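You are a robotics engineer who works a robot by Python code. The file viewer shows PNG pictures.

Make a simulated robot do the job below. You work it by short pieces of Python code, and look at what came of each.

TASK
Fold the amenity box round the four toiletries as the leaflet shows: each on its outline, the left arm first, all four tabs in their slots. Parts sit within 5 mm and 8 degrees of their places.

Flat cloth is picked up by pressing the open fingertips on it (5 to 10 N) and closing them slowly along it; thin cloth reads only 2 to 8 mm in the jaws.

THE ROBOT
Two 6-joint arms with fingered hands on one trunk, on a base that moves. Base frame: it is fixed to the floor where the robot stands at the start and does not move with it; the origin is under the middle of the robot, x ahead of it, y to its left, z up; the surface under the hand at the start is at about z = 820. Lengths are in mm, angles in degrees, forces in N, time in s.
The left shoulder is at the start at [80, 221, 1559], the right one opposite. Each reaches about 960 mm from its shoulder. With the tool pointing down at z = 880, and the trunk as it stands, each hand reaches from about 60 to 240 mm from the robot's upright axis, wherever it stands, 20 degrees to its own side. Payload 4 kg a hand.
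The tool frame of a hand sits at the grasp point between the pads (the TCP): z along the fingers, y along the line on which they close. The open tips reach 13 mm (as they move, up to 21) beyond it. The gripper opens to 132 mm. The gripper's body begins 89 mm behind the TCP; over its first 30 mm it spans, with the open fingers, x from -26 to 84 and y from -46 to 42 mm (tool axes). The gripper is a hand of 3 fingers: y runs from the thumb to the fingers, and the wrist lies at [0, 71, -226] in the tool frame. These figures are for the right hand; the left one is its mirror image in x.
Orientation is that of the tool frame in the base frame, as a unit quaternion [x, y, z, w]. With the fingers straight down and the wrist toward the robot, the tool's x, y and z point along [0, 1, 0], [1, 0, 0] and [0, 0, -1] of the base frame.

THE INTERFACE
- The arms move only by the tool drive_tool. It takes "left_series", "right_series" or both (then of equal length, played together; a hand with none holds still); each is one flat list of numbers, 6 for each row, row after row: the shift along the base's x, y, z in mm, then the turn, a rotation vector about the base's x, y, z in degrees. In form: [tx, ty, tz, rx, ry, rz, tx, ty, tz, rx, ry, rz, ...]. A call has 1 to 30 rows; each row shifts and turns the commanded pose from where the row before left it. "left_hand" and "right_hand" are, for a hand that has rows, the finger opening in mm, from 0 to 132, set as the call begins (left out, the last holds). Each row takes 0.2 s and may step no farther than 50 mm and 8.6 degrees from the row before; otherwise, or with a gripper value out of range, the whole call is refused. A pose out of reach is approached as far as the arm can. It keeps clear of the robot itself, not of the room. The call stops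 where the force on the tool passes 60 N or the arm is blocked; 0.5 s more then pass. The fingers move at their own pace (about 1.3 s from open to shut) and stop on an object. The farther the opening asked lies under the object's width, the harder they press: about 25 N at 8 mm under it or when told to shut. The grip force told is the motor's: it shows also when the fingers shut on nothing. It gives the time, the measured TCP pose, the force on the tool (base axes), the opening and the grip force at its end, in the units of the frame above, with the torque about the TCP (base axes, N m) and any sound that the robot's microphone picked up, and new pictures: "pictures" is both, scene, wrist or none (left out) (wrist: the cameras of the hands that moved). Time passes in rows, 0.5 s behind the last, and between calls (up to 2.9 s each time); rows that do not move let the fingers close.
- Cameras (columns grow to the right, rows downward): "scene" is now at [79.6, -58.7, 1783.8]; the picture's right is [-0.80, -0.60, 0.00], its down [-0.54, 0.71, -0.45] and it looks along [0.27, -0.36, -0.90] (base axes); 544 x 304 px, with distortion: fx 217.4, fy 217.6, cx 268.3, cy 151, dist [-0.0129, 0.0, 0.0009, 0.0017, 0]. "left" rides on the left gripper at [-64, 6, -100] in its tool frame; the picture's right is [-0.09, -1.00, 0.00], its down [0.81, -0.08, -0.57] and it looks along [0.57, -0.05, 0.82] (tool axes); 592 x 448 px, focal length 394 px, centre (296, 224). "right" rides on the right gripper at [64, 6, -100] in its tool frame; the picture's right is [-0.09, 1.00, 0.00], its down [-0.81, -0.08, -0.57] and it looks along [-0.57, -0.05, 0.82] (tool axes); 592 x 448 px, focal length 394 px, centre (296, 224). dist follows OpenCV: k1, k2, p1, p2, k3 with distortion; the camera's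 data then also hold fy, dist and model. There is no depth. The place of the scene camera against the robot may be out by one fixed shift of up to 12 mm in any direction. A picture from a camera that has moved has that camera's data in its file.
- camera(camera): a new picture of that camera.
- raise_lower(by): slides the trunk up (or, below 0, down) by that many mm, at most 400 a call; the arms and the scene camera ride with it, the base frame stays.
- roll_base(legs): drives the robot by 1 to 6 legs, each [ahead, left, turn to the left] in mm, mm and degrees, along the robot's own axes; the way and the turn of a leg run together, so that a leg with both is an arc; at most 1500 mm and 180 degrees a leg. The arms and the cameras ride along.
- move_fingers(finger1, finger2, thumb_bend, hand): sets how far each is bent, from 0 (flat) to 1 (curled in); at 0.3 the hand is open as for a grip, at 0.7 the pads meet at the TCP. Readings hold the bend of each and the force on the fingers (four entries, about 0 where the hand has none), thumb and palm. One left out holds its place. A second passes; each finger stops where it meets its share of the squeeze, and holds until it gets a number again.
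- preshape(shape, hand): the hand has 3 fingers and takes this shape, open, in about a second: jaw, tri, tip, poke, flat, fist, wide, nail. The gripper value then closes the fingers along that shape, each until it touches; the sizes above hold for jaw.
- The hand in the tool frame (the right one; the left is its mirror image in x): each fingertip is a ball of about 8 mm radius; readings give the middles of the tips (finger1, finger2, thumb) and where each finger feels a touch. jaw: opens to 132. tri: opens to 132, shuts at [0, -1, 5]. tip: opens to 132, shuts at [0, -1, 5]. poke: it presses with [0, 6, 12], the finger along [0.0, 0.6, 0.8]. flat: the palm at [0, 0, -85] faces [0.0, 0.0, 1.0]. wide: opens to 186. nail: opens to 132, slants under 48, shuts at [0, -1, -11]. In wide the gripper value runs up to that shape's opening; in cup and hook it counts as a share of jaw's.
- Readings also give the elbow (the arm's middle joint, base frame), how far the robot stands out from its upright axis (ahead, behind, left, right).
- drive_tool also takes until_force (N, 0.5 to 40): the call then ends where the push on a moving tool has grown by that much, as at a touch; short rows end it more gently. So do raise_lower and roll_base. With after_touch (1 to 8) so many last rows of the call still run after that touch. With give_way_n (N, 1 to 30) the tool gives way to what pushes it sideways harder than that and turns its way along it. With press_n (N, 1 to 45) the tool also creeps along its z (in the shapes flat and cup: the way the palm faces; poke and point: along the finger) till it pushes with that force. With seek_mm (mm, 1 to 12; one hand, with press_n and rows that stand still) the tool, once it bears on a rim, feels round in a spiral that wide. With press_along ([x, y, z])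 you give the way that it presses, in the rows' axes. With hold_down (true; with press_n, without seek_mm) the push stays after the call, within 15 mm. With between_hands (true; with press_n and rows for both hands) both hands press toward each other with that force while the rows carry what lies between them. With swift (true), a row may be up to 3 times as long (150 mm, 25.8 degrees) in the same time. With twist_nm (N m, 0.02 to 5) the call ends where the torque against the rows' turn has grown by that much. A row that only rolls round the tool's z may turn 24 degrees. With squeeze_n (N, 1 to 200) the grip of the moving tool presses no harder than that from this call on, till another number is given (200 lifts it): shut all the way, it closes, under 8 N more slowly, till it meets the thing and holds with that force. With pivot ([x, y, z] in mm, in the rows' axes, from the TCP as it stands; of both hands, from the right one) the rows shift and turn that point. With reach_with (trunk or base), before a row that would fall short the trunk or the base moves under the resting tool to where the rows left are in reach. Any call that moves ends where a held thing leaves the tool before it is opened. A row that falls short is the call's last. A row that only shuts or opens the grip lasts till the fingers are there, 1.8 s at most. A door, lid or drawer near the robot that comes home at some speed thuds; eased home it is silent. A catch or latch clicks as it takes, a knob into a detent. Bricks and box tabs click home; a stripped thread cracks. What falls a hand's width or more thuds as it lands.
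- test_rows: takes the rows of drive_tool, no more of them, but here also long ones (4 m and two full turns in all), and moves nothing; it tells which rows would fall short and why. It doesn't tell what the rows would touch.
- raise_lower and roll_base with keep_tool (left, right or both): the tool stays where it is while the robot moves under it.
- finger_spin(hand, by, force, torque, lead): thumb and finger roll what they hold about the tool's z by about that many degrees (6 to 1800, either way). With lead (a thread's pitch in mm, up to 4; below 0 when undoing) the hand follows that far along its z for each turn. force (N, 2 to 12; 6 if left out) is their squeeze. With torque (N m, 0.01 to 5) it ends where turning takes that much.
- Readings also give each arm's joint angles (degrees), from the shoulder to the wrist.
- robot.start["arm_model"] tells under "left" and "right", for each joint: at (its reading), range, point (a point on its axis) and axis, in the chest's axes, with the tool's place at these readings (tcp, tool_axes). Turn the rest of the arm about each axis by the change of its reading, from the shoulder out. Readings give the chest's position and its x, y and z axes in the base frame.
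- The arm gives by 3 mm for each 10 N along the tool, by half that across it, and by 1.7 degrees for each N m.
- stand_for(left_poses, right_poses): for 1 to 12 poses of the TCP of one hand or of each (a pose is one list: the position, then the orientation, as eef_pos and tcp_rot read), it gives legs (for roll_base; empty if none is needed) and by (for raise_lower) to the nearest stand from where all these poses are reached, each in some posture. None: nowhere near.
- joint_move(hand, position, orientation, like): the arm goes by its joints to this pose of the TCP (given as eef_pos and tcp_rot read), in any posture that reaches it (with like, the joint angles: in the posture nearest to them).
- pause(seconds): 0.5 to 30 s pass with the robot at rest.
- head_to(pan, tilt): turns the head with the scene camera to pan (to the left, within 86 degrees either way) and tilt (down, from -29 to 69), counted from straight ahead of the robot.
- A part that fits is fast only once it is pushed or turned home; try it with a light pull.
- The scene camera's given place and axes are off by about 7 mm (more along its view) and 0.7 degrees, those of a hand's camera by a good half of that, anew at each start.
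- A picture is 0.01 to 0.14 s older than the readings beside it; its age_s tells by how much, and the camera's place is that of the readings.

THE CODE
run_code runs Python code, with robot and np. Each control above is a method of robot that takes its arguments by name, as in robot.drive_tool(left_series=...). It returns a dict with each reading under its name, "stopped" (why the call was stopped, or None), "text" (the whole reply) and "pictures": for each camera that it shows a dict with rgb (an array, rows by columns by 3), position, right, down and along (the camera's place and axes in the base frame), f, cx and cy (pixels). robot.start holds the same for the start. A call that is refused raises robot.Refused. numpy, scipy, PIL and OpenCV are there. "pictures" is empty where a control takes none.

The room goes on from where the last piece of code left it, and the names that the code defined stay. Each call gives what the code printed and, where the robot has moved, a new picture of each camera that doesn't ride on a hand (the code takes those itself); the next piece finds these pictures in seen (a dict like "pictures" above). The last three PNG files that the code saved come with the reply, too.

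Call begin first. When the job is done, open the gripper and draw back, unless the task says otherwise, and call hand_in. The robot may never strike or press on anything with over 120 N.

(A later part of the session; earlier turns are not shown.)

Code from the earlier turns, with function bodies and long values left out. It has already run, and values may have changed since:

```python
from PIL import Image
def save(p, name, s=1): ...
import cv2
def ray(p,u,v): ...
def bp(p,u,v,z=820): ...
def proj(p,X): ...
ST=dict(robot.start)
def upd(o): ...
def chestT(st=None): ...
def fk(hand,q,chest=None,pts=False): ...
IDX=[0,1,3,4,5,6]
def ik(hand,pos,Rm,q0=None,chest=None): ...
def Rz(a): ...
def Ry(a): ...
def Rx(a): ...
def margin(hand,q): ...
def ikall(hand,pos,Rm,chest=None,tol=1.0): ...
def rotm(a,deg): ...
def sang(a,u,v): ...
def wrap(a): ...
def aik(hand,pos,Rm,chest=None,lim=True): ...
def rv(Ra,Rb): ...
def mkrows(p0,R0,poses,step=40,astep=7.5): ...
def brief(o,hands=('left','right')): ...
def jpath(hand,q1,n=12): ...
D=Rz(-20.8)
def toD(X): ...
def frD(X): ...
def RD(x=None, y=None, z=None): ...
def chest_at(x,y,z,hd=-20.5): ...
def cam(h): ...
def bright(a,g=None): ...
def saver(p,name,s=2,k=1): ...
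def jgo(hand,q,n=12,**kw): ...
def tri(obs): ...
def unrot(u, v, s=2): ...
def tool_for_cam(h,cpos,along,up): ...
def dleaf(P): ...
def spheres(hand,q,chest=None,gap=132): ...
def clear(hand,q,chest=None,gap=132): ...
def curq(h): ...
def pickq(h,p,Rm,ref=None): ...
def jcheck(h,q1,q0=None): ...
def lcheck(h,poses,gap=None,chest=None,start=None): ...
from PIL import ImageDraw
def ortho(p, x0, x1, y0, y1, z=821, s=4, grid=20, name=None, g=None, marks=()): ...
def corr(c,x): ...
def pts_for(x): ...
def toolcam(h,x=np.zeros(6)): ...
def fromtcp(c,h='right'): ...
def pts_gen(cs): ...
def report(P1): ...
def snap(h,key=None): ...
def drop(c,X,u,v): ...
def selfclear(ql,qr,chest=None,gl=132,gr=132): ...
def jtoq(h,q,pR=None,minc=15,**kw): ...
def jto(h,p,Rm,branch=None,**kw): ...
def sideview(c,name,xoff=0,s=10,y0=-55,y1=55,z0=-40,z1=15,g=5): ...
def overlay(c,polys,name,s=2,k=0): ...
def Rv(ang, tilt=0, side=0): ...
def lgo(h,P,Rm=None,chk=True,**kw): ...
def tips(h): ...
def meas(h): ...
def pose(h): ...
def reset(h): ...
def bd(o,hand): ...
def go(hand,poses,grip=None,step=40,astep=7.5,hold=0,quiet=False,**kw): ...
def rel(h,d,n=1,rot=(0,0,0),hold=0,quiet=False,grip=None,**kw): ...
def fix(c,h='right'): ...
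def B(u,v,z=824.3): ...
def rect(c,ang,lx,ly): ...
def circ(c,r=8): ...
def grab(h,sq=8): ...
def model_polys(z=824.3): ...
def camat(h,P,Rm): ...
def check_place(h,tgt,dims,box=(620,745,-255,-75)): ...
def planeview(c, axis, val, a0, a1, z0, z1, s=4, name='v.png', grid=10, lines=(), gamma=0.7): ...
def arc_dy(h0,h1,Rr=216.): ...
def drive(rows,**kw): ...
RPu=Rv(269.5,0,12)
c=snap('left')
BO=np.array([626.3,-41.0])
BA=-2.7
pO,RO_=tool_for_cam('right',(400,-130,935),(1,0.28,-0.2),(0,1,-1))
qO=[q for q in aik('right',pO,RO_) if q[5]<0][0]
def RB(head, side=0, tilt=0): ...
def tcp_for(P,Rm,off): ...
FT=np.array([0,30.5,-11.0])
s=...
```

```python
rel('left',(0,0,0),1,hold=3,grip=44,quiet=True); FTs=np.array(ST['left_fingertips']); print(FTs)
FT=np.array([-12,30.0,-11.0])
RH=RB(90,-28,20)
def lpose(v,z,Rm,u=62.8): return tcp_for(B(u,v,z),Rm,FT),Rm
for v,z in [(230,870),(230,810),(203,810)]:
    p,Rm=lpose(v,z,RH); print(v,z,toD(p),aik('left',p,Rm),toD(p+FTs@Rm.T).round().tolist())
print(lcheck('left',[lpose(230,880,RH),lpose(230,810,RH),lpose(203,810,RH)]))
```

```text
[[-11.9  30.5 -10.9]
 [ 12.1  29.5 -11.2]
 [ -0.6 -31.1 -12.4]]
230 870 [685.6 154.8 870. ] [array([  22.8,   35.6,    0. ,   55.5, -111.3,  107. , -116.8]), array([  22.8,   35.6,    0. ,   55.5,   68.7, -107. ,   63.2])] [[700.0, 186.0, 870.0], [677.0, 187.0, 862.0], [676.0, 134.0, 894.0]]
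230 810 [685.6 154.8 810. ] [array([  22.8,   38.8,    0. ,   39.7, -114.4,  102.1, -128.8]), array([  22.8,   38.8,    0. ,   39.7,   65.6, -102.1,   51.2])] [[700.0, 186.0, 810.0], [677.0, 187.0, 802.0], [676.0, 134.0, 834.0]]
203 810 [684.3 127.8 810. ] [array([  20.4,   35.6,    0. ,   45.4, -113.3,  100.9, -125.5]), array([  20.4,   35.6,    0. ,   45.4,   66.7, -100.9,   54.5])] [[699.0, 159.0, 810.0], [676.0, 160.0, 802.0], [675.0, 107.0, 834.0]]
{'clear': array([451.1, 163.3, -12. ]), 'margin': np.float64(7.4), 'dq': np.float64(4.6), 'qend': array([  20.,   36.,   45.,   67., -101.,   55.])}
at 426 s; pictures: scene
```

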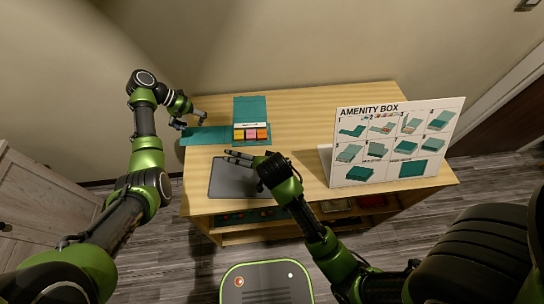

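```python
RH=RB(90,-33,15)
print(lcheck('left',[lpose(230,880,RH),lpose(230,811,RH),lpose(203,811,RH)]))
p,Rm=lpose(230,811,RH); print(toD(p+FTs@Rm.T))
go('left',[lpose(230,880,RH)],hold=1)
go('left',[lpose(230,811,RH)],step=5,until_force=2,hold=0); print(tips('left'))
c=snap('left'); a=bright(c['rgb'])
go('left',[lpose(203,811,RH)],step=3,until_force=1.5); print(tips('left'))
c=snap('left'); save(np.hstack([a,bright(c['rgb'])]),'l.png',1.2)
```

```text
('unreachable at', array([685. , 155.3, 814.8]))
[[699.9 186.2 810.6]
 [676.5 186.6 805.2]
 [677.6 136.3 841.3]]
t=427.4 left cmd=[685.1 155.4 883.5] meas=[685.5 156.  882. ] F=[-0.4  1.   0.2] gap=44.3 g=0.1 ff=[0.1, 0.0, 0.0, 0.0, 0.0, 0.1] q=[  24.   40.   48.   72. -110.   66.] stop= 
t=431.0 left cmd=[685.3 155.4 814.8] meas=[686.9 156.2 815.1] F=[0.2 0.3 0.7] gap=44.3 g=0.0 ff=[0.1, 0.1, 0.1, 0.0, 0.0, 0.0] q=[  24.   50.   18.   66. -103.   46.] stop= 
[[700.2 186.3 810.7]
 [676.8 186.7 805.2]
 [677.9 136.4 841.4]]
t=433.6 left cmd=[683.9 128.5 814.7] meas=[684.7 129.3 814.1] F=[-1.5 -0.3  0.4] gap=44.3 g=0.0 ff=[0.1, 0.0, 0.1, 0.1, 0.0, 0.0] q=[  21.   43.   31.   68. -103.   53.] stop= 
[[698.7 159.3 810.5]
 [675.3 159.7 805.1]
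 [676.5 109.5 841.2]]
at 434 s; pictures: scene, l.png
```

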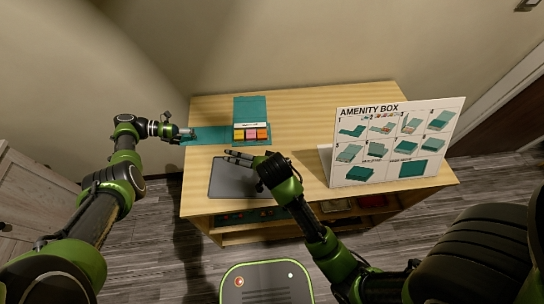

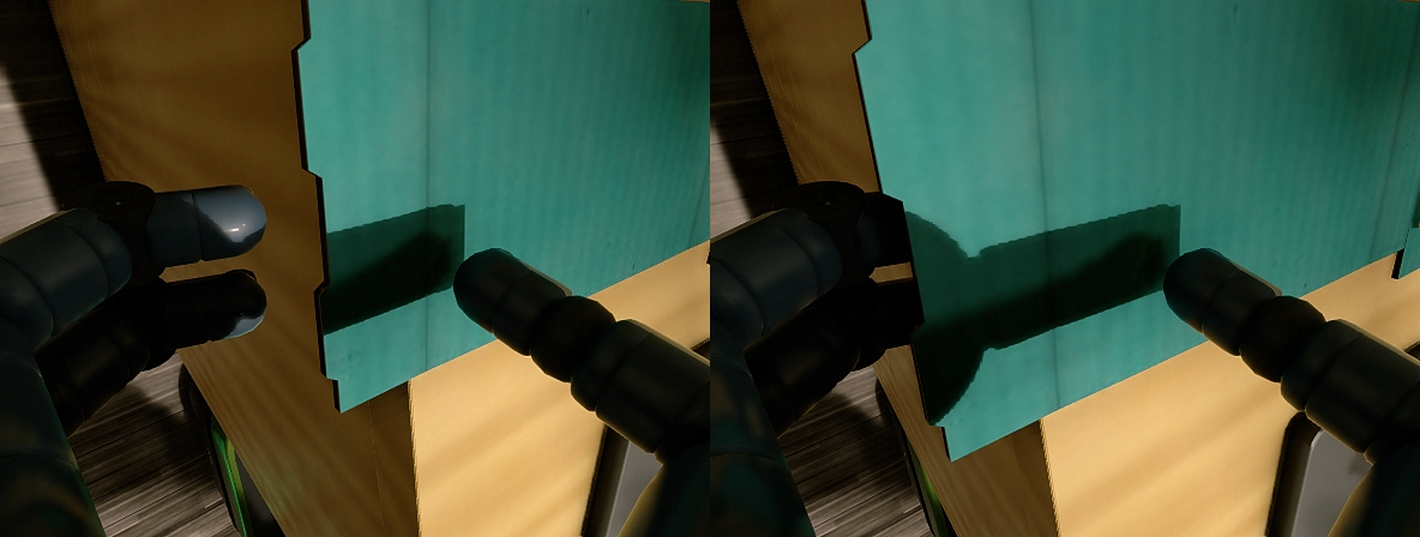

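```python
ZH=823.0
def arcpt(th,rho,c=(0,ZH),off=10.5):
    t=np.radians(th); return c[0]+rho*np.cos(t)+off*np.sin(t), c[1]+rho*np.sin(t)-off*np.cos(t)
def boxview(c,name='v.png',u=15,v0=-200,v1=230,z0=805,z1=1060,s=2.6,lines=(),gamma=0.7):
    vs=v1-np.arange(int((v1-v0)*s))/s; zs=z1-np.arange(int((z1-z0)*s))/s
    Zz,Vv=np.meshgrid(zs,vs,indexing='ij'); R2=Rz(BA)
    P=np.stack([np.full_like(Zz,u),Vv,Zz],-1).reshape(-1,3)@R2.T+np.r_[BO,0]
    uv=proj(c,frD(P)).reshape(Zz.shape+(2,)).astype(np.float32); im=cv2.remap(c['rgb'],uv[...,0]-.5,uv[...,1]-.5,cv2.INTER_CUBIC)
    I=Image.fromarray((255*(bright(im)/255.)**gamma).astype(np.uint8)); d=ImageDraw.Draw(I); g=10 if s>4 else 20
    for z in range(int(np.ceil(z0/g)*g),int(z1),g):
        r=(z1-z)*s; d.text((2,r-5),str(z),fill='white')
        for a in range(int(np.ceil(v0/g)*g),int(v1),g): x=(v1-a)*s; d.point([(x,r),(x+1,r),(x,r+1),(x+1,r+1)],fill='red')
    for a in range(int(np.ceil(v0/20)*20),int(v1),20): d.text(((v1-a)*s-8,2),str(a),fill='white')
    for L in lines: d.line([((v1-a)*s,(z1-z)*s) for a,z in L],fill='blue')
    I.save(name)
def sidef(th): return np.interp(th,[0,45,90,135,180],[-33,-24,-12,0,12])
P=[lpose(*arcpt(th,np.interp(th,[0,30],[203,197])),RB(90,sidef(th),15)) for th in np.arange(0,45.1,2.5)]
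print(lcheck('left',P)); go('left',P,hold=3)
c=snap('right'); boxview(c); saver(c,'r.png',1.5,2)
```

```text
{'clear': array([428.8, 184. ,  -9.1]), 'margin': np.float64(8.3), 'dq': np.float64(5.2), 'qend': array([  14.,   33.,   77.,   69., -106.,   88.])}
t=438.1 left cmd=[682.5  71.1 953.7] meas=[683.6  69.6 952.9] F=[-0.2  0.7  0. ] gap=44.3 g=0.1 ff=[0.4, 0.0, 0.1, 0.0, 0.0, 0.1] q=[  14.   32.   78.   69. -106.   89.] stop=
at 438 s; pictures: scene, v.png, r.png
```

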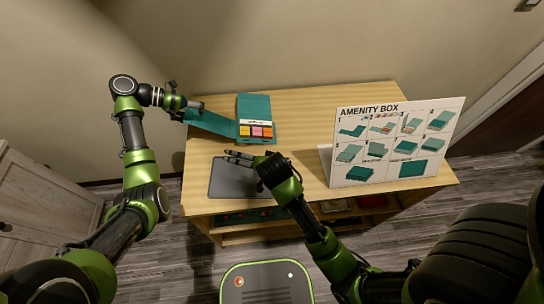

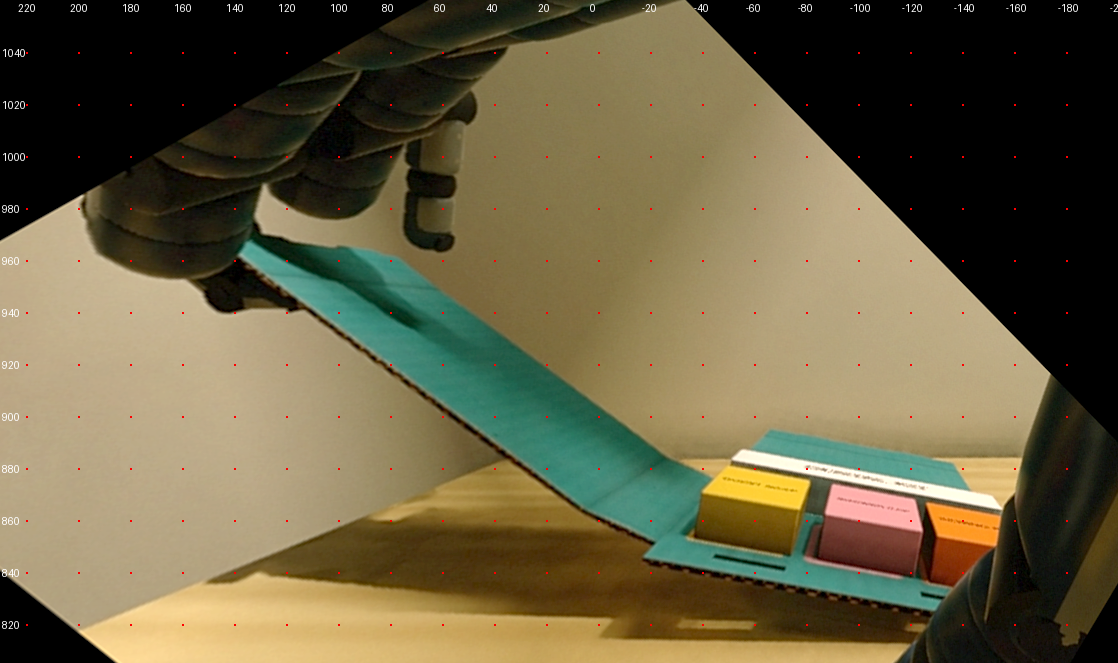

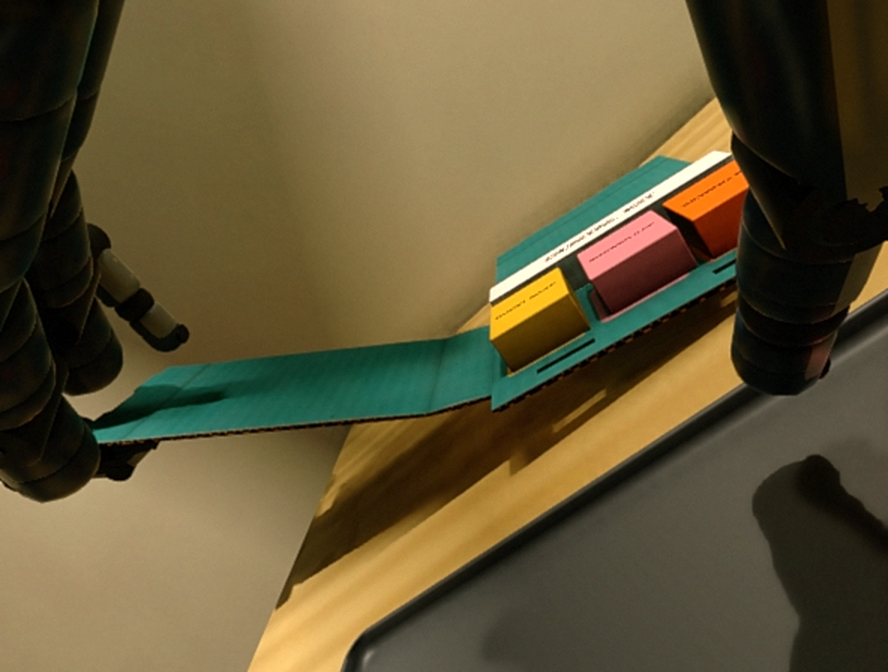

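```python
P=[lpose(*arcpt(th,np.interp(th,[0,30],[203,197]),c=(-17*min(1,(45-th)/20),ZH)),RB(90,sidef(th),15)) for th in np.arange(45,7.4,-1.5)]
go('left',P,hold=3)
c=snap('right'); boxview(c); saver(snap('left'),'l.png',1.5,0)
```

```text
t=444.0 left cmd=[683.  109.4 841.7] meas=[682.5 110.3 840.5] F=[ 0.3 -0.3  0.3] gap=44.4 g=0.1 ff=[0.1, 0.0, 0.0, 0.0, 0.0, 0.0] q=[  19.   36.   49.   70. -105.   64.] stop=
at 444 s; pictures: scene, v.png, l.png
```

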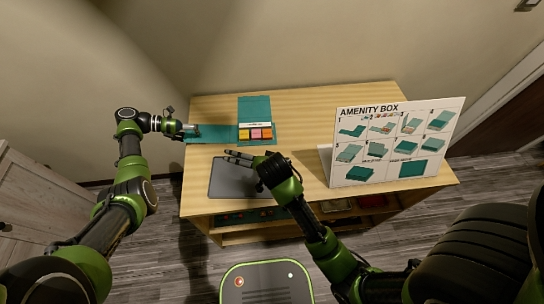

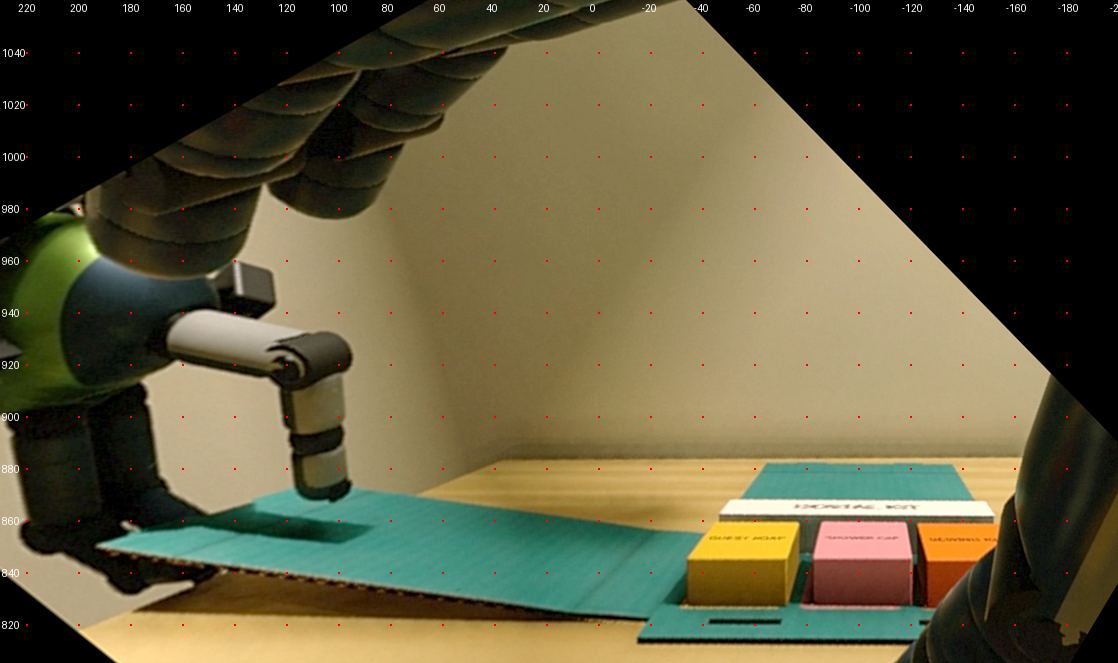

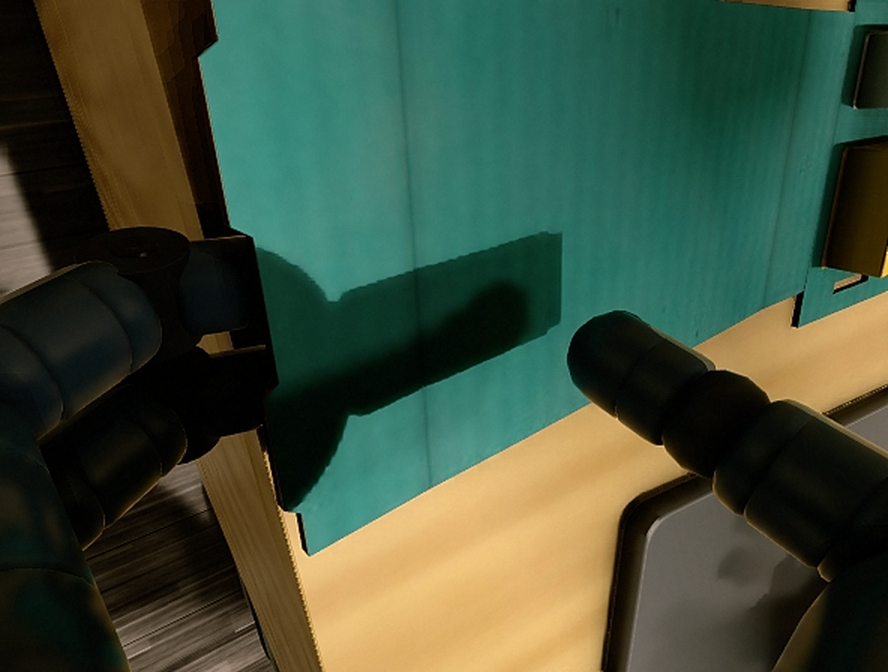

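```python
p,Rm=tool_for_cam('right',(660,-140,1040),(0.1,0,-1),(1,0,0)); jto('right',p,Rm,branch=-1,hold=3)
c=snap('right','chk2')
ortho(c,610,750,-235,-45,z=824.3,s=6,grid=10,name='o1.png')
ortho(c,610,750,-235,-45,z=841,s=6,grid=10,name='o2.png')
o=upd(robot.preshape(shape='poke',hand='right')); print(o['right_fingertips'],o['right_bend']); saver(snap('right'),'r.png',1.5,0)
```

```text
t=448.9 right cmd=[ 674.4 -138.3  922. ] meas=[ 672.9 -136.9  921.5] F=[ 0.2 -0.5  0.1] gap=131.2 g=0.0 ff=[0.0, 0.0, 0.1, 0.0, 0.1, 0.0] q=[-18.  15. 101.  30. -73.  90.] stop= 
[[11.9, 13.6, -20.6], [-11.8, 12.7, -20.5], [0.1, 25.5, -11.8]] [0.74, 0.75, 0.7]
at 451 s; pictures: scene, o1.png, o2.png, r.png
```

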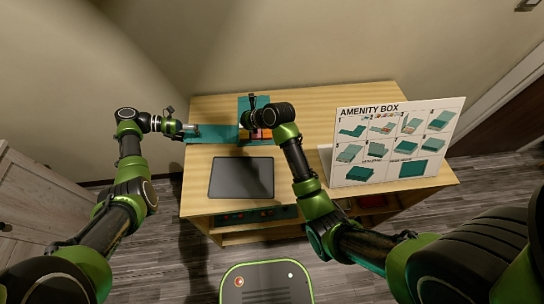

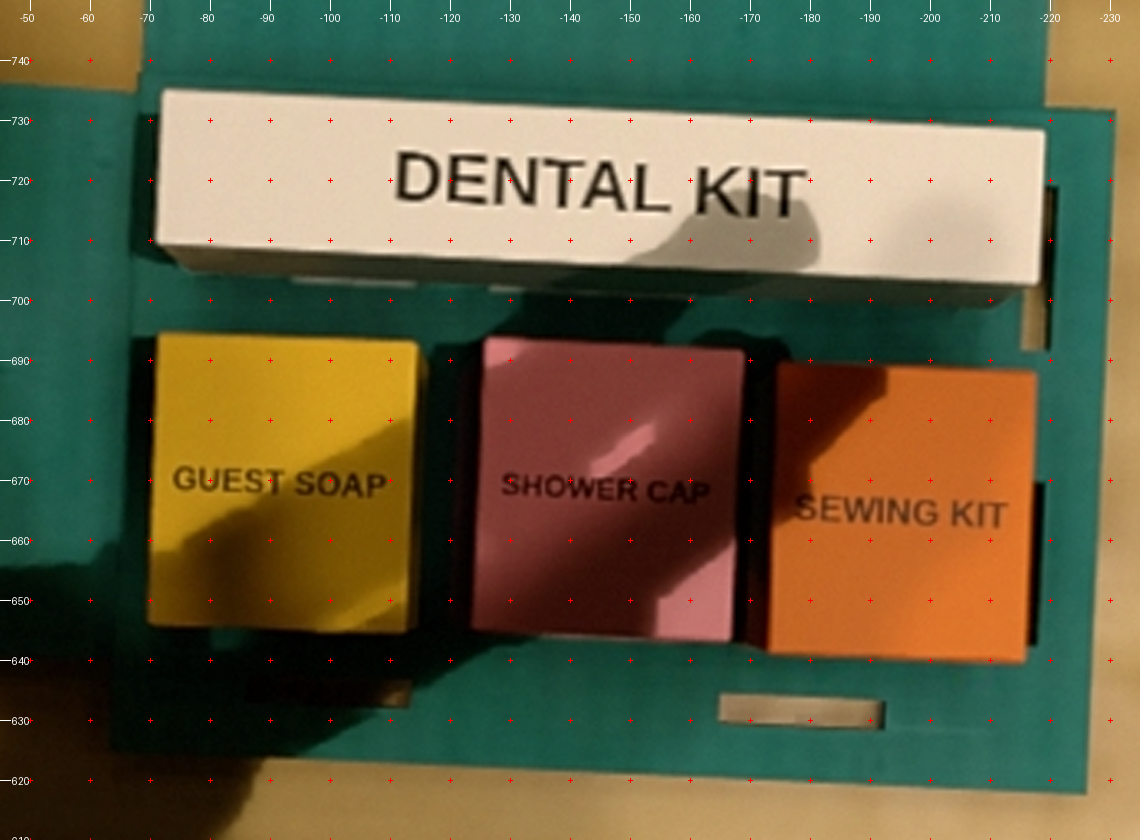

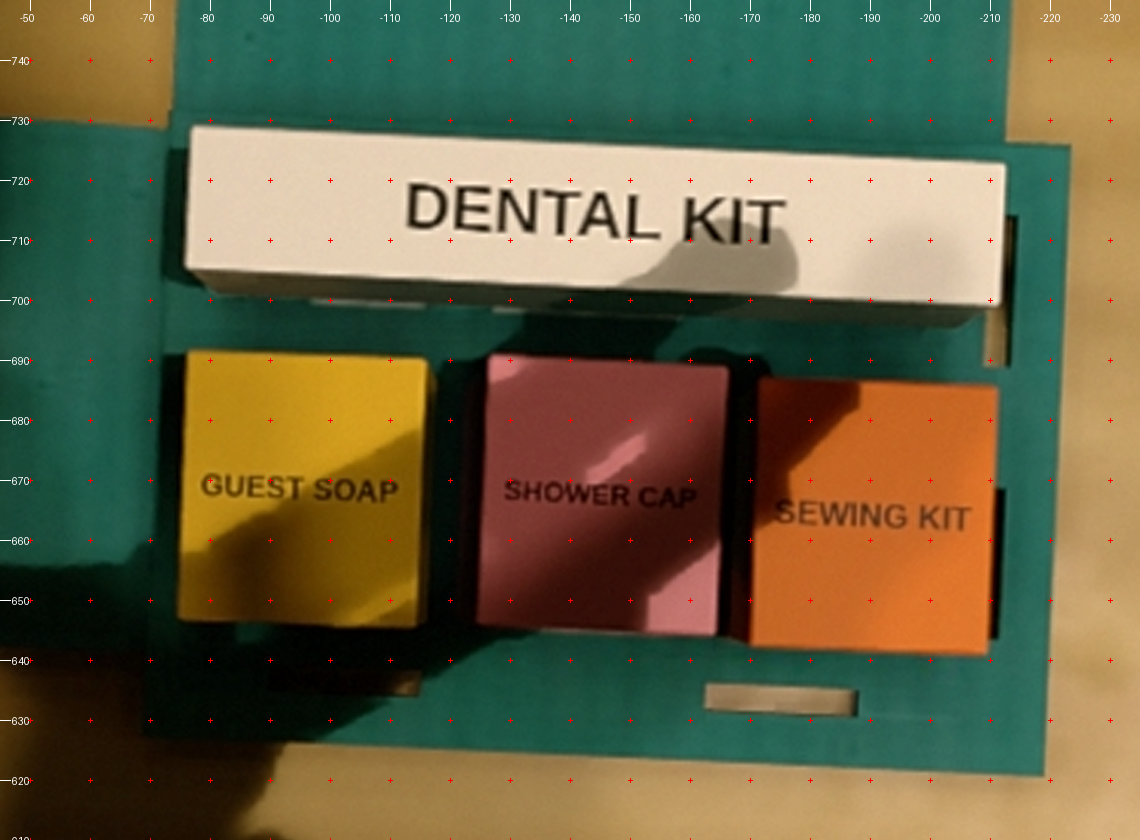

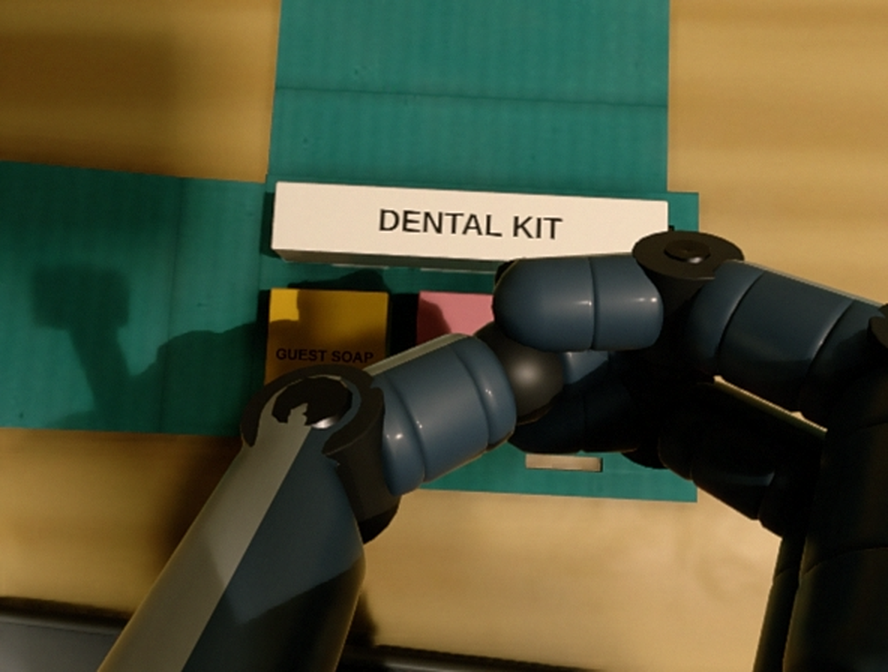

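```python
BO=np.array([624.5,-63.3]); BA=-2.4
def toB(P): return np.r_[Rz(-BA)[:2,:2]@(np.array(P[:2])-BO),P[2:]]
def dB(u,v,z=0): return Rz(BA)@np.array([u,v,z])
o=upd(robot.pause(seconds=1)); print(o['right_fingertips'],o['right_bend'],o['right_finger forces']); saver(snap('right'),'r0.png',1.2,0)
o=upd(robot.preshape(shape='jaw',hand='right'))
R270=RB(270)
lgo('right',B(46.5,-80.2,885),R270,grip=12,hold=6)
lgo('right',B(46.5,-80.2,862),R270,step=8,quiet=True)
rel('right',(0,0,-12),16,until_force=1.5); print(tips('right'))
rel('right',(0,0,0),1,hold=3,press_n=2.5)
rel('right',dB(-1.7,4.2),6,hold=1,press_n=2.5)
rel('right',(0,0,30),5,hold=1)
def overview(h='right',key=None,box=(610,750,-235,-45),s=6):
    cc=B(57,-82); p,Rm=tool_for_cam(h,(cc[0]-18,cc[1],1040),(0.1,0,-1),(1,0,0)); go(h,[(p,Rm)],grip=132,hold=4,quiet=True)
    c=snap(h,key)
    ortho(c,*box,z=824.3,s=s,grid=10,name='o1.png',marks=model_polys()[-1:])
    ortho(c,*box,z=841,s=s,grid=10,name='o2.png',marks=model_polys()); return c
c=overview()
```

```text
[[11.7, 14.0, -21.4], [-11.8, 14.4, -21.7], [-0.2, 26.5, -12.9]] [0.75, 0.75, 0.75] [0.0, 0.0, 0.0, 0.0, 0.1, 0.0]
t=455.4 right cmd=[ 667.4 -145.3  884.9] meas=[ 666.3 -144.8  884.3] F=[-0.1  0.5 -0.1] gap=13.2 g=0.1 ff=[0.0, 0.0, 0.1, 0.0, 0.1, 0.0] q=[-13.  34.  72.  38. -93. 112.] stop= 
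t=459.1 right cmd=[ 667.6 -145.4  856.4] meas=[ 667.8 -144.2  856.4] F=[-0.4  0.   0.8] gap=13.2 g=0.1 ff=[0.1, 0.0, 0.1, 0.0, 0.3, 0.1] q=[-13.  34.  69.  38. -90. 110.] stop=stopped in row 10 (right hand): the force on the tool changed by as much as 
[[ 679.  -159.6  851.1]
 [ 654.9 -159.   850.9]
 [ 668.5 -130.2  852.5]]
t=460.4 right cmd=[ 668.7 -145.   859. ] meas=[ 668.7 -145.   859. ] F=[-1.1  0.2  2.9] gap=11.9 g=0.0 ff=[0.0, 0.0, 0.1, 0.0, 3.0, 0.0] q=[-13.  34.  68.  38. -90. 109.] stop= 
t=462.1 right cmd=[ 666.7 -141.6  856.5] meas=[ 666.7 -141.6  856.5] F=[-0.5 -1.6  3.2] gap=13.1 g=0.0 ff=[0.3, 0.0, 0.1, 0.0, 2.6, 0.1] q=[-13.  34.  69.  38. -90. 110.] stop= 
t=463.6 right cmd=[ 667.  -141.4  886.4] meas=[ 667.2 -141.2  886.2] F=[ 0.3 -0.2  0.1] gap=14.3 g=0.0 ff=[0.0, 0.1, 0.0, 0.0, 0.0, 0.1] q=[-13.  34.  72.  38. -93. 112.] stop=
at 466 s; pictures: scene, r0.png, o1.png, o2.png
```

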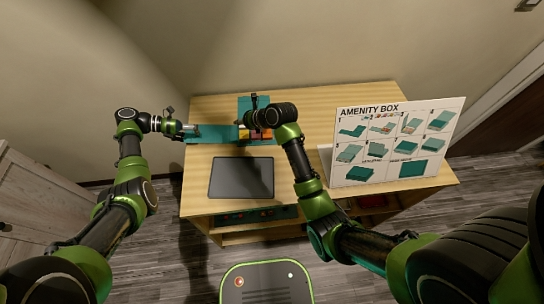

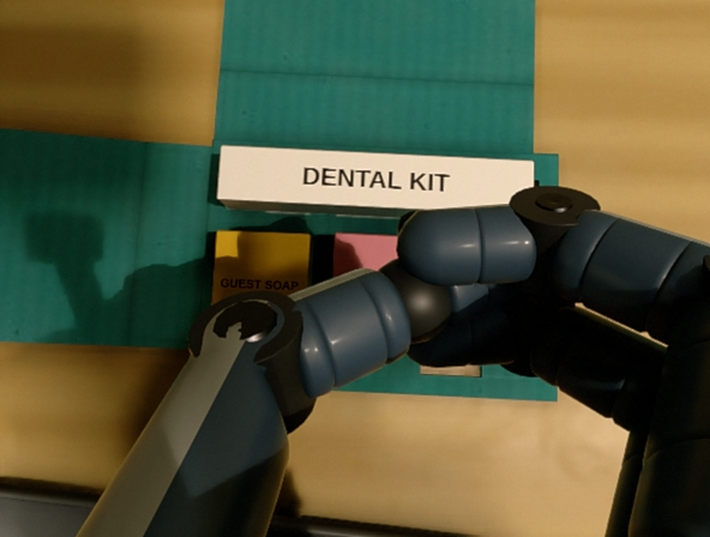

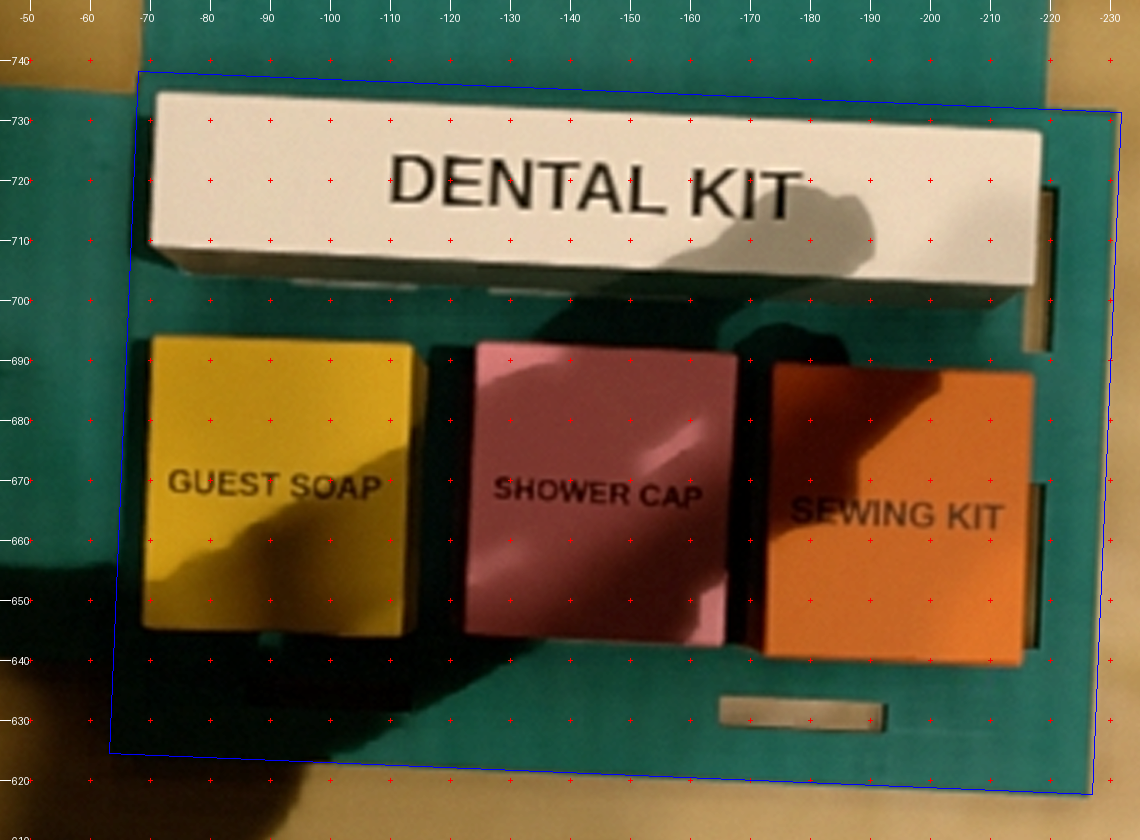

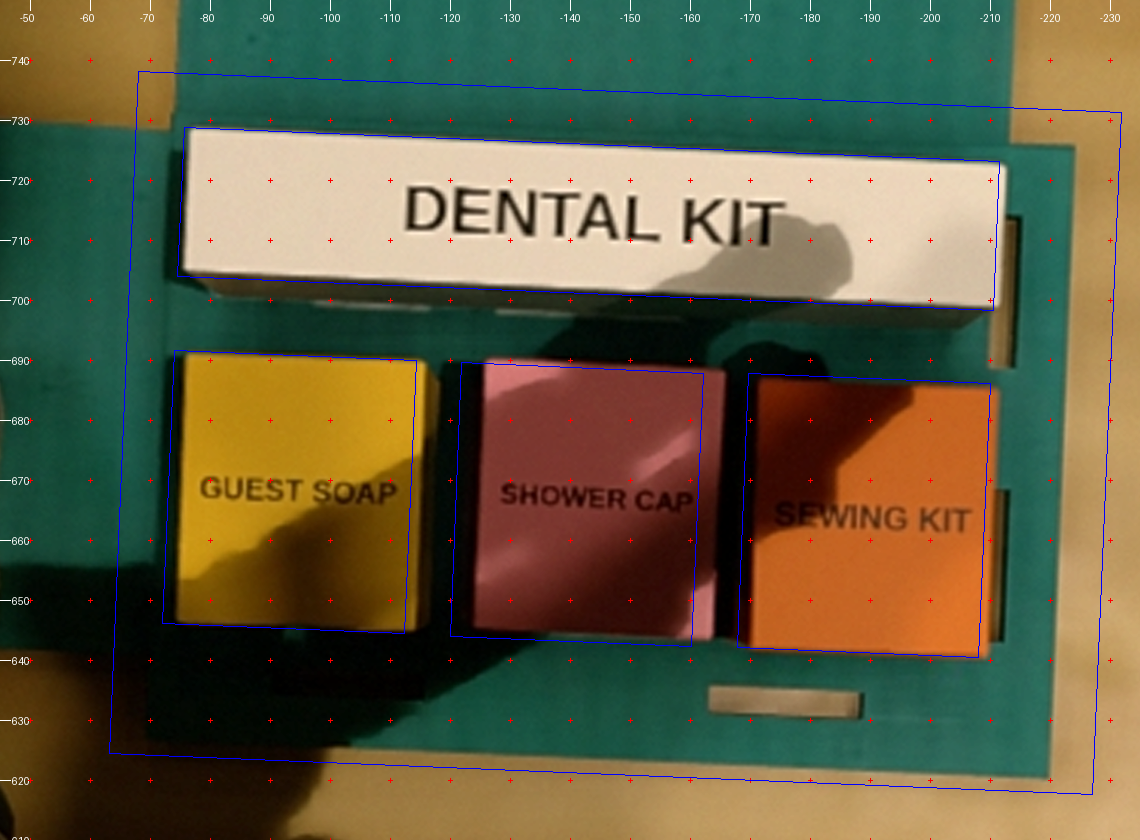

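```python
def move_white(uv0,uv1,a0=0,a1=0):
    R0=RB(270+a0); R1=RB(270+a1)
    if ST['right_shape']!='wide': upd(robot.preshape(shape='wide',hand='right'))
    lgo('right',B(*uv0,880),R0,grip=152,hold=3,quiet=True)
    lgo('right',B(*uv0,838),R0,step=5,until_force=2.5)
    grab('right',6); assert ST['right_finger_gap']>125
    rel('right',(0,0,3),2,quiet=True)
    p0=toD(pose('right')[0]); go('right',[(frD(p0+dB(uv1[0]-uv0[0],uv1[1]-uv0[1])),R1)],step=4,astep=1.5,hold=1,quiet=True)
def put_white():
    rel('right',(0,0,-6),8,until_force=1.5)
    rel('right',(0,0,0),1,hold=2,grip=152,quiet=True)
    rel('right',(0,0,60),6,hold=1,quiet=True)
lgo('right',B(93,-77,930),R270,quiet=True)
move_white((92.8,-76.8),(117,-76.3)); put_white()
rel('right',(-40,0,80),3,quiet=True)
upd(robot.preshape(shape='jaw',hand='right'))
R180b=RB(180)
jto('right',frD(B(45,-76,960)),R180b,branch=-1,grip=56)
lgo('right',B(46,-79.8,880),R180b,hold=3)
c=snap('right')
ortho(c,610,770,-205,-45,z=824.3,s=5,grid=10,name='o1.png',marks=model_polys()[-1:])
ortho(c,610,770,-205,-45,z=842,s=5,grid=10,name='o2.png',marks=model_polys()+[circ(t) for t in tips('right')])
```

```text
t=472.4 right cmd=[ 713.9 -143.9  838.2] meas=[ 713.2 -143.6  839.4] F=[-0.5 -0.2 -0.3] gap=150.3 g=0.0 ff=[0.0, 0.0, 0.0, 0.0, 0.0, 0.0] q=[-12.  43.  49.  39. -82. 103.] stop= 
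t=473.8 right cmd=[ 713.9 -143.9  838.2] meas=[ 713.4 -143.9  839.7] F=[-0.3 -0.2  1.4] gap=133.3 g=6.1 ff=[3.2, 4.3, 0.0, 0.1, 7.6, 0.0] q=[-12.  43.  49.  39. -82. 102.] stop= 
t=478.4 right cmd=[ 738.  -144.2  839.2] meas=[ 737.  -144.7  839.2] F=[ 0.2 -0.9  0.7] gap=132.6 g=5.8 ff=[3.5, 4.3, 0.0, 0.0, 7.5, 0.0] q=[-12.  50.  37.  40. -78.  98.] stop=stopped in row 4 (right hand): the force on the tool changed by as much as  
t=495.1 right cmd=[ 666.  -141.1  960.5] meas=[ 664.5 -141.   961.1] F=[ 0.7  0.2 -0.1] gap=55.9 g=0.1 ff=[0.0, 0.0, 0.0, 0.1, 0.0, 0.0] q=[ -23.   32.   90.  -16.  -85. -159.] stop= 
t=496.3 right cmd=[ 667.1 -145.   880.3] meas=[ 666.6 -145.   882.3] F=[-0.8 -0.6 -0.2] gap=55.9 g=0.1 ff=[0.1, 0.1, 0.0, 0.0, 0.1, 0.1] q=[ -22.   28.   83.  -16.  -74. -156.] stop=
at 496 s; pictures: scene, o1.png, o2.png
```

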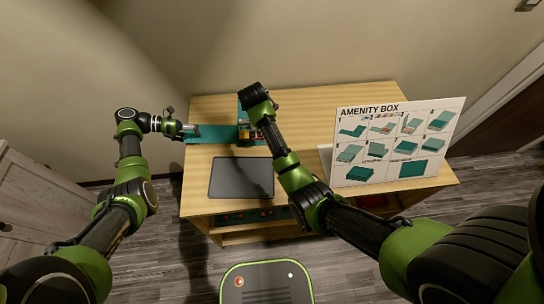

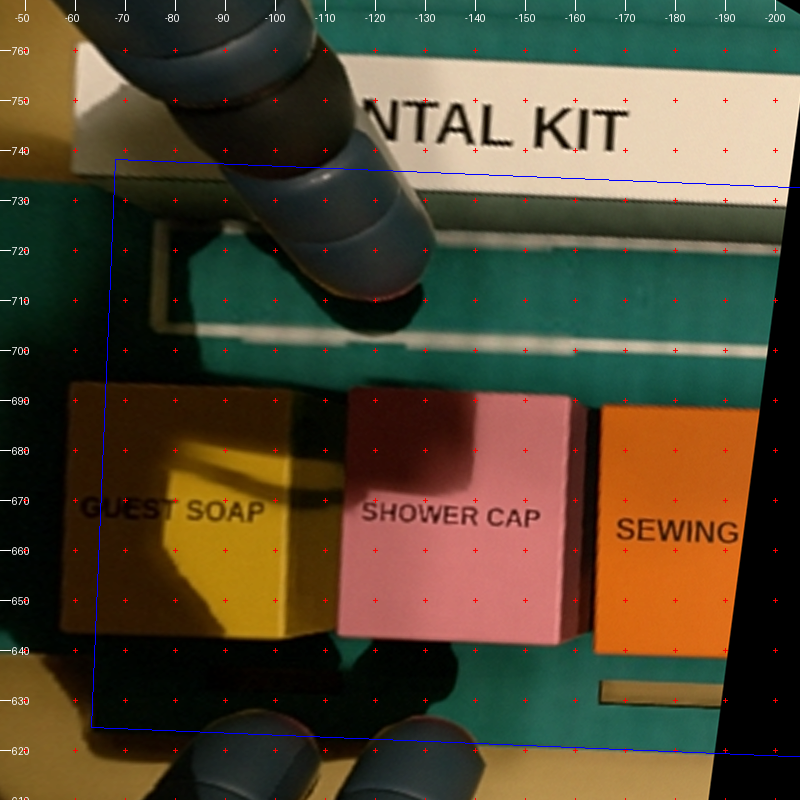

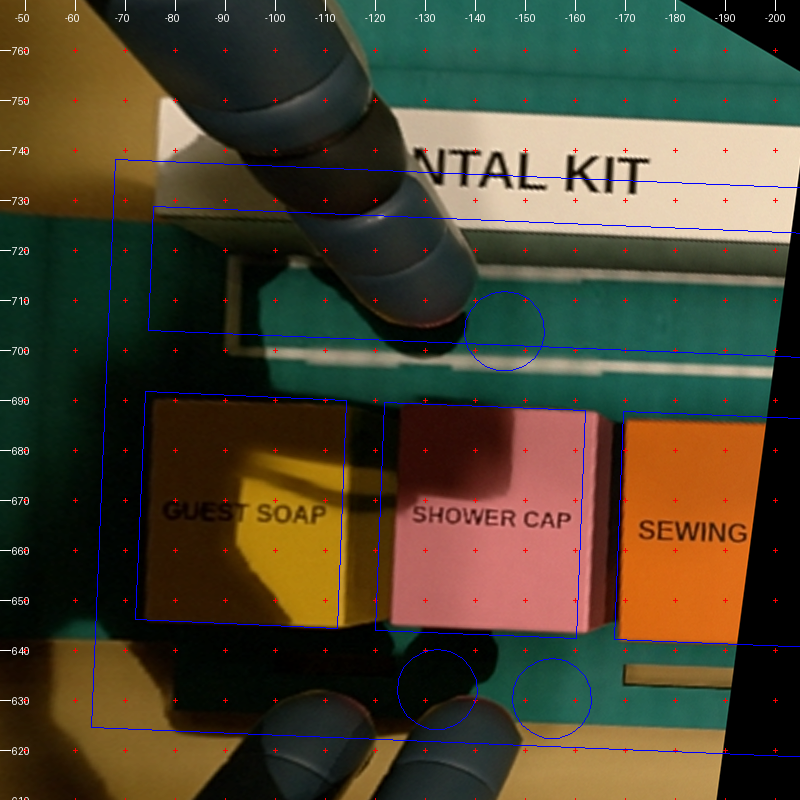

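```python
def shift_small(uv,d):
    lgo('right',B(*uv,868),R180b,grip=53,hold=1,quiet=True)
    lgo('right',B(*uv,839.5),R180b,step=5,until_force=2.5,quiet=True)
    grab('right',6); assert 37<ST['right_finger_gap']<46
    rel('right',(0,0,2.5),1,quiet=True); rel('right',dB(*d),2,quiet=True)
    rel('right',(0,0,-6),8,until_force=1.5,quiet=True)
    rel('right',(0,0,0),1,hold=2,grip=53,quiet=True)
    rel('right',(0,0,30),4,quiet=True)
shift_small((44.8,-30.0),(0,1.9)); shift_small((45.3,-79.5),(-0.7,3.5)); shift_small((44.6,-125.4),(0.2,1.5))
rel('right',(-30,0,90),3,quiet=True)
jto('right',frD(B(100,-76,950)),R270,branch=-1)
upd(robot.preshape(shape='wide',hand='right'))
lgo('right',B(117,-76.5,880),R270,grip=152,hold=4)
c=snap('right')
ortho(c,630,770,-235,-45,z=842,s=5,grid=10,name='o2.png',marks=model_polys()+[rect(B(117,-76.5),BA,23.5,135.4)]+[circ(t) for t in tips('right')])
```

```text
t=500.7 right cmd=[668.  -95.  839.6] meas=[667.8 -94.1 839.5] F=[ 0.1 -0.1  0.2] gap=41.8 g=6.1 ff=[2.8, 3.1, 0.0, 0.0, 6.0, 0.0] q=[ -27.   30.   72.  -20.  -67. -148.] stop= 
t=511.1 right cmd=[ 666.4 -144.4  839.8] meas=[ 666.1 -143.8  840.7] F=[ 0.9 -0.5  0.8] gap=41.3 g=6.0 ff=[2.8, 2.9, 0.0, 0.2, 5.8, 0.1] q=[ -22.   26.   79.  -16.  -68. -154.] stop= 
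t=522.2 right cmd=[ 663.6 -190.7  839.2] meas=[ 662.5 -191.4  838. ] F=[-0.   0.6  0.4] gap=42.0 g=6.3 ff=[2.4, 2.7, 0.1, 0.0, 5.2, 0.0] q=[ -18.   23.   83.  -14.  -68. -159.] stop= 
t=539.2 right cmd=[ 721.4 -143.6  950.3] meas=[ 722.1 -144.6  952. ] F=[-0.2 -0.1 -0.4] gap=52.2 g=0.1 ff=[0.0, 0.1, 0.0, 0.0, 0.1, 0.1] q=[-12.  46.  62.  39. -95. 112.] stop= 
t=541.5 right cmd=[ 738.4 -144.5  879.9] meas=[ 739.5 -143.4  879.5] F=[ 0.5 -0.2  0.5] gap=150.0 g=0.0 ff=[0.0, 0.0, 0.0, 0.0, 0.0, 0.0] q=[-12.  49.  45.  39. -84. 103.] stop=
at 542 s; pictures: scene, o2.png
```

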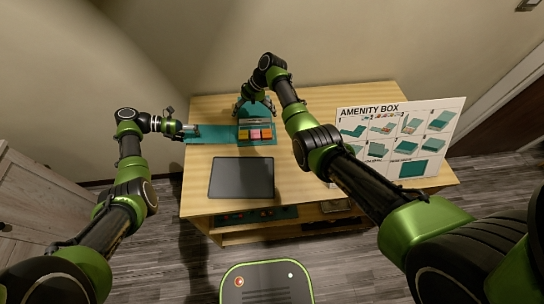

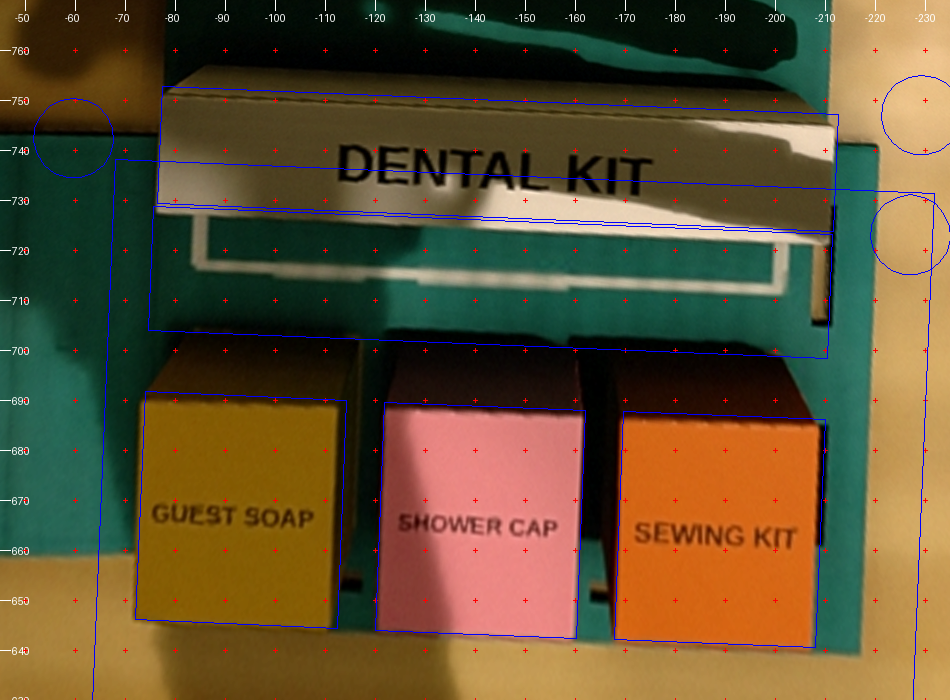

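```python
move_white((116.0,-76.6),(92.2,-75.6),0,0.1); put_white()
upd(robot.preshape(shape='jaw',hand='right'))
c=overview(key='chk3')
```

```text
t=545.7 right cmd=[ 737.3 -144.6  838. ] meas=[ 738.2 -143.9  838.1] F=[-0.8  0.  -0.4] gap=149.9 g=0.0 ff=[0.0, 0.1, 0.0, 0.0, 0.0, 0.1] q=[-12.  50.  36.  40. -78.  98.] stop= 
t=547.1 right cmd=[ 737.3 -144.6  838. ] meas=[ 737.1 -143.8  839. ] F=[-0.7  0.9  1.8] gap=135.6 g=5.2 ff=[3.2, 3.8, 0.0, 0.0, 8.0, 0.0] q=[-12.  50.  36.  40. -78.  98.] stop= 
t=551.2 right cmd=[ 713.7 -142.9  839.8] meas=[ 714.4 -143.   839.8] F=[-1.   0.1  1.5] gap=134.5 g=5.8 ff=[3.1, 3.8, 0.0, 0.0, 6.7, 0.1] q=[-12.  43.  49.  39. -82. 102.] stop=stopped in row 5 (right hand): the force on the tool changed by as much as
at 558 s; pictures: scene, o1.png, o2.png
```

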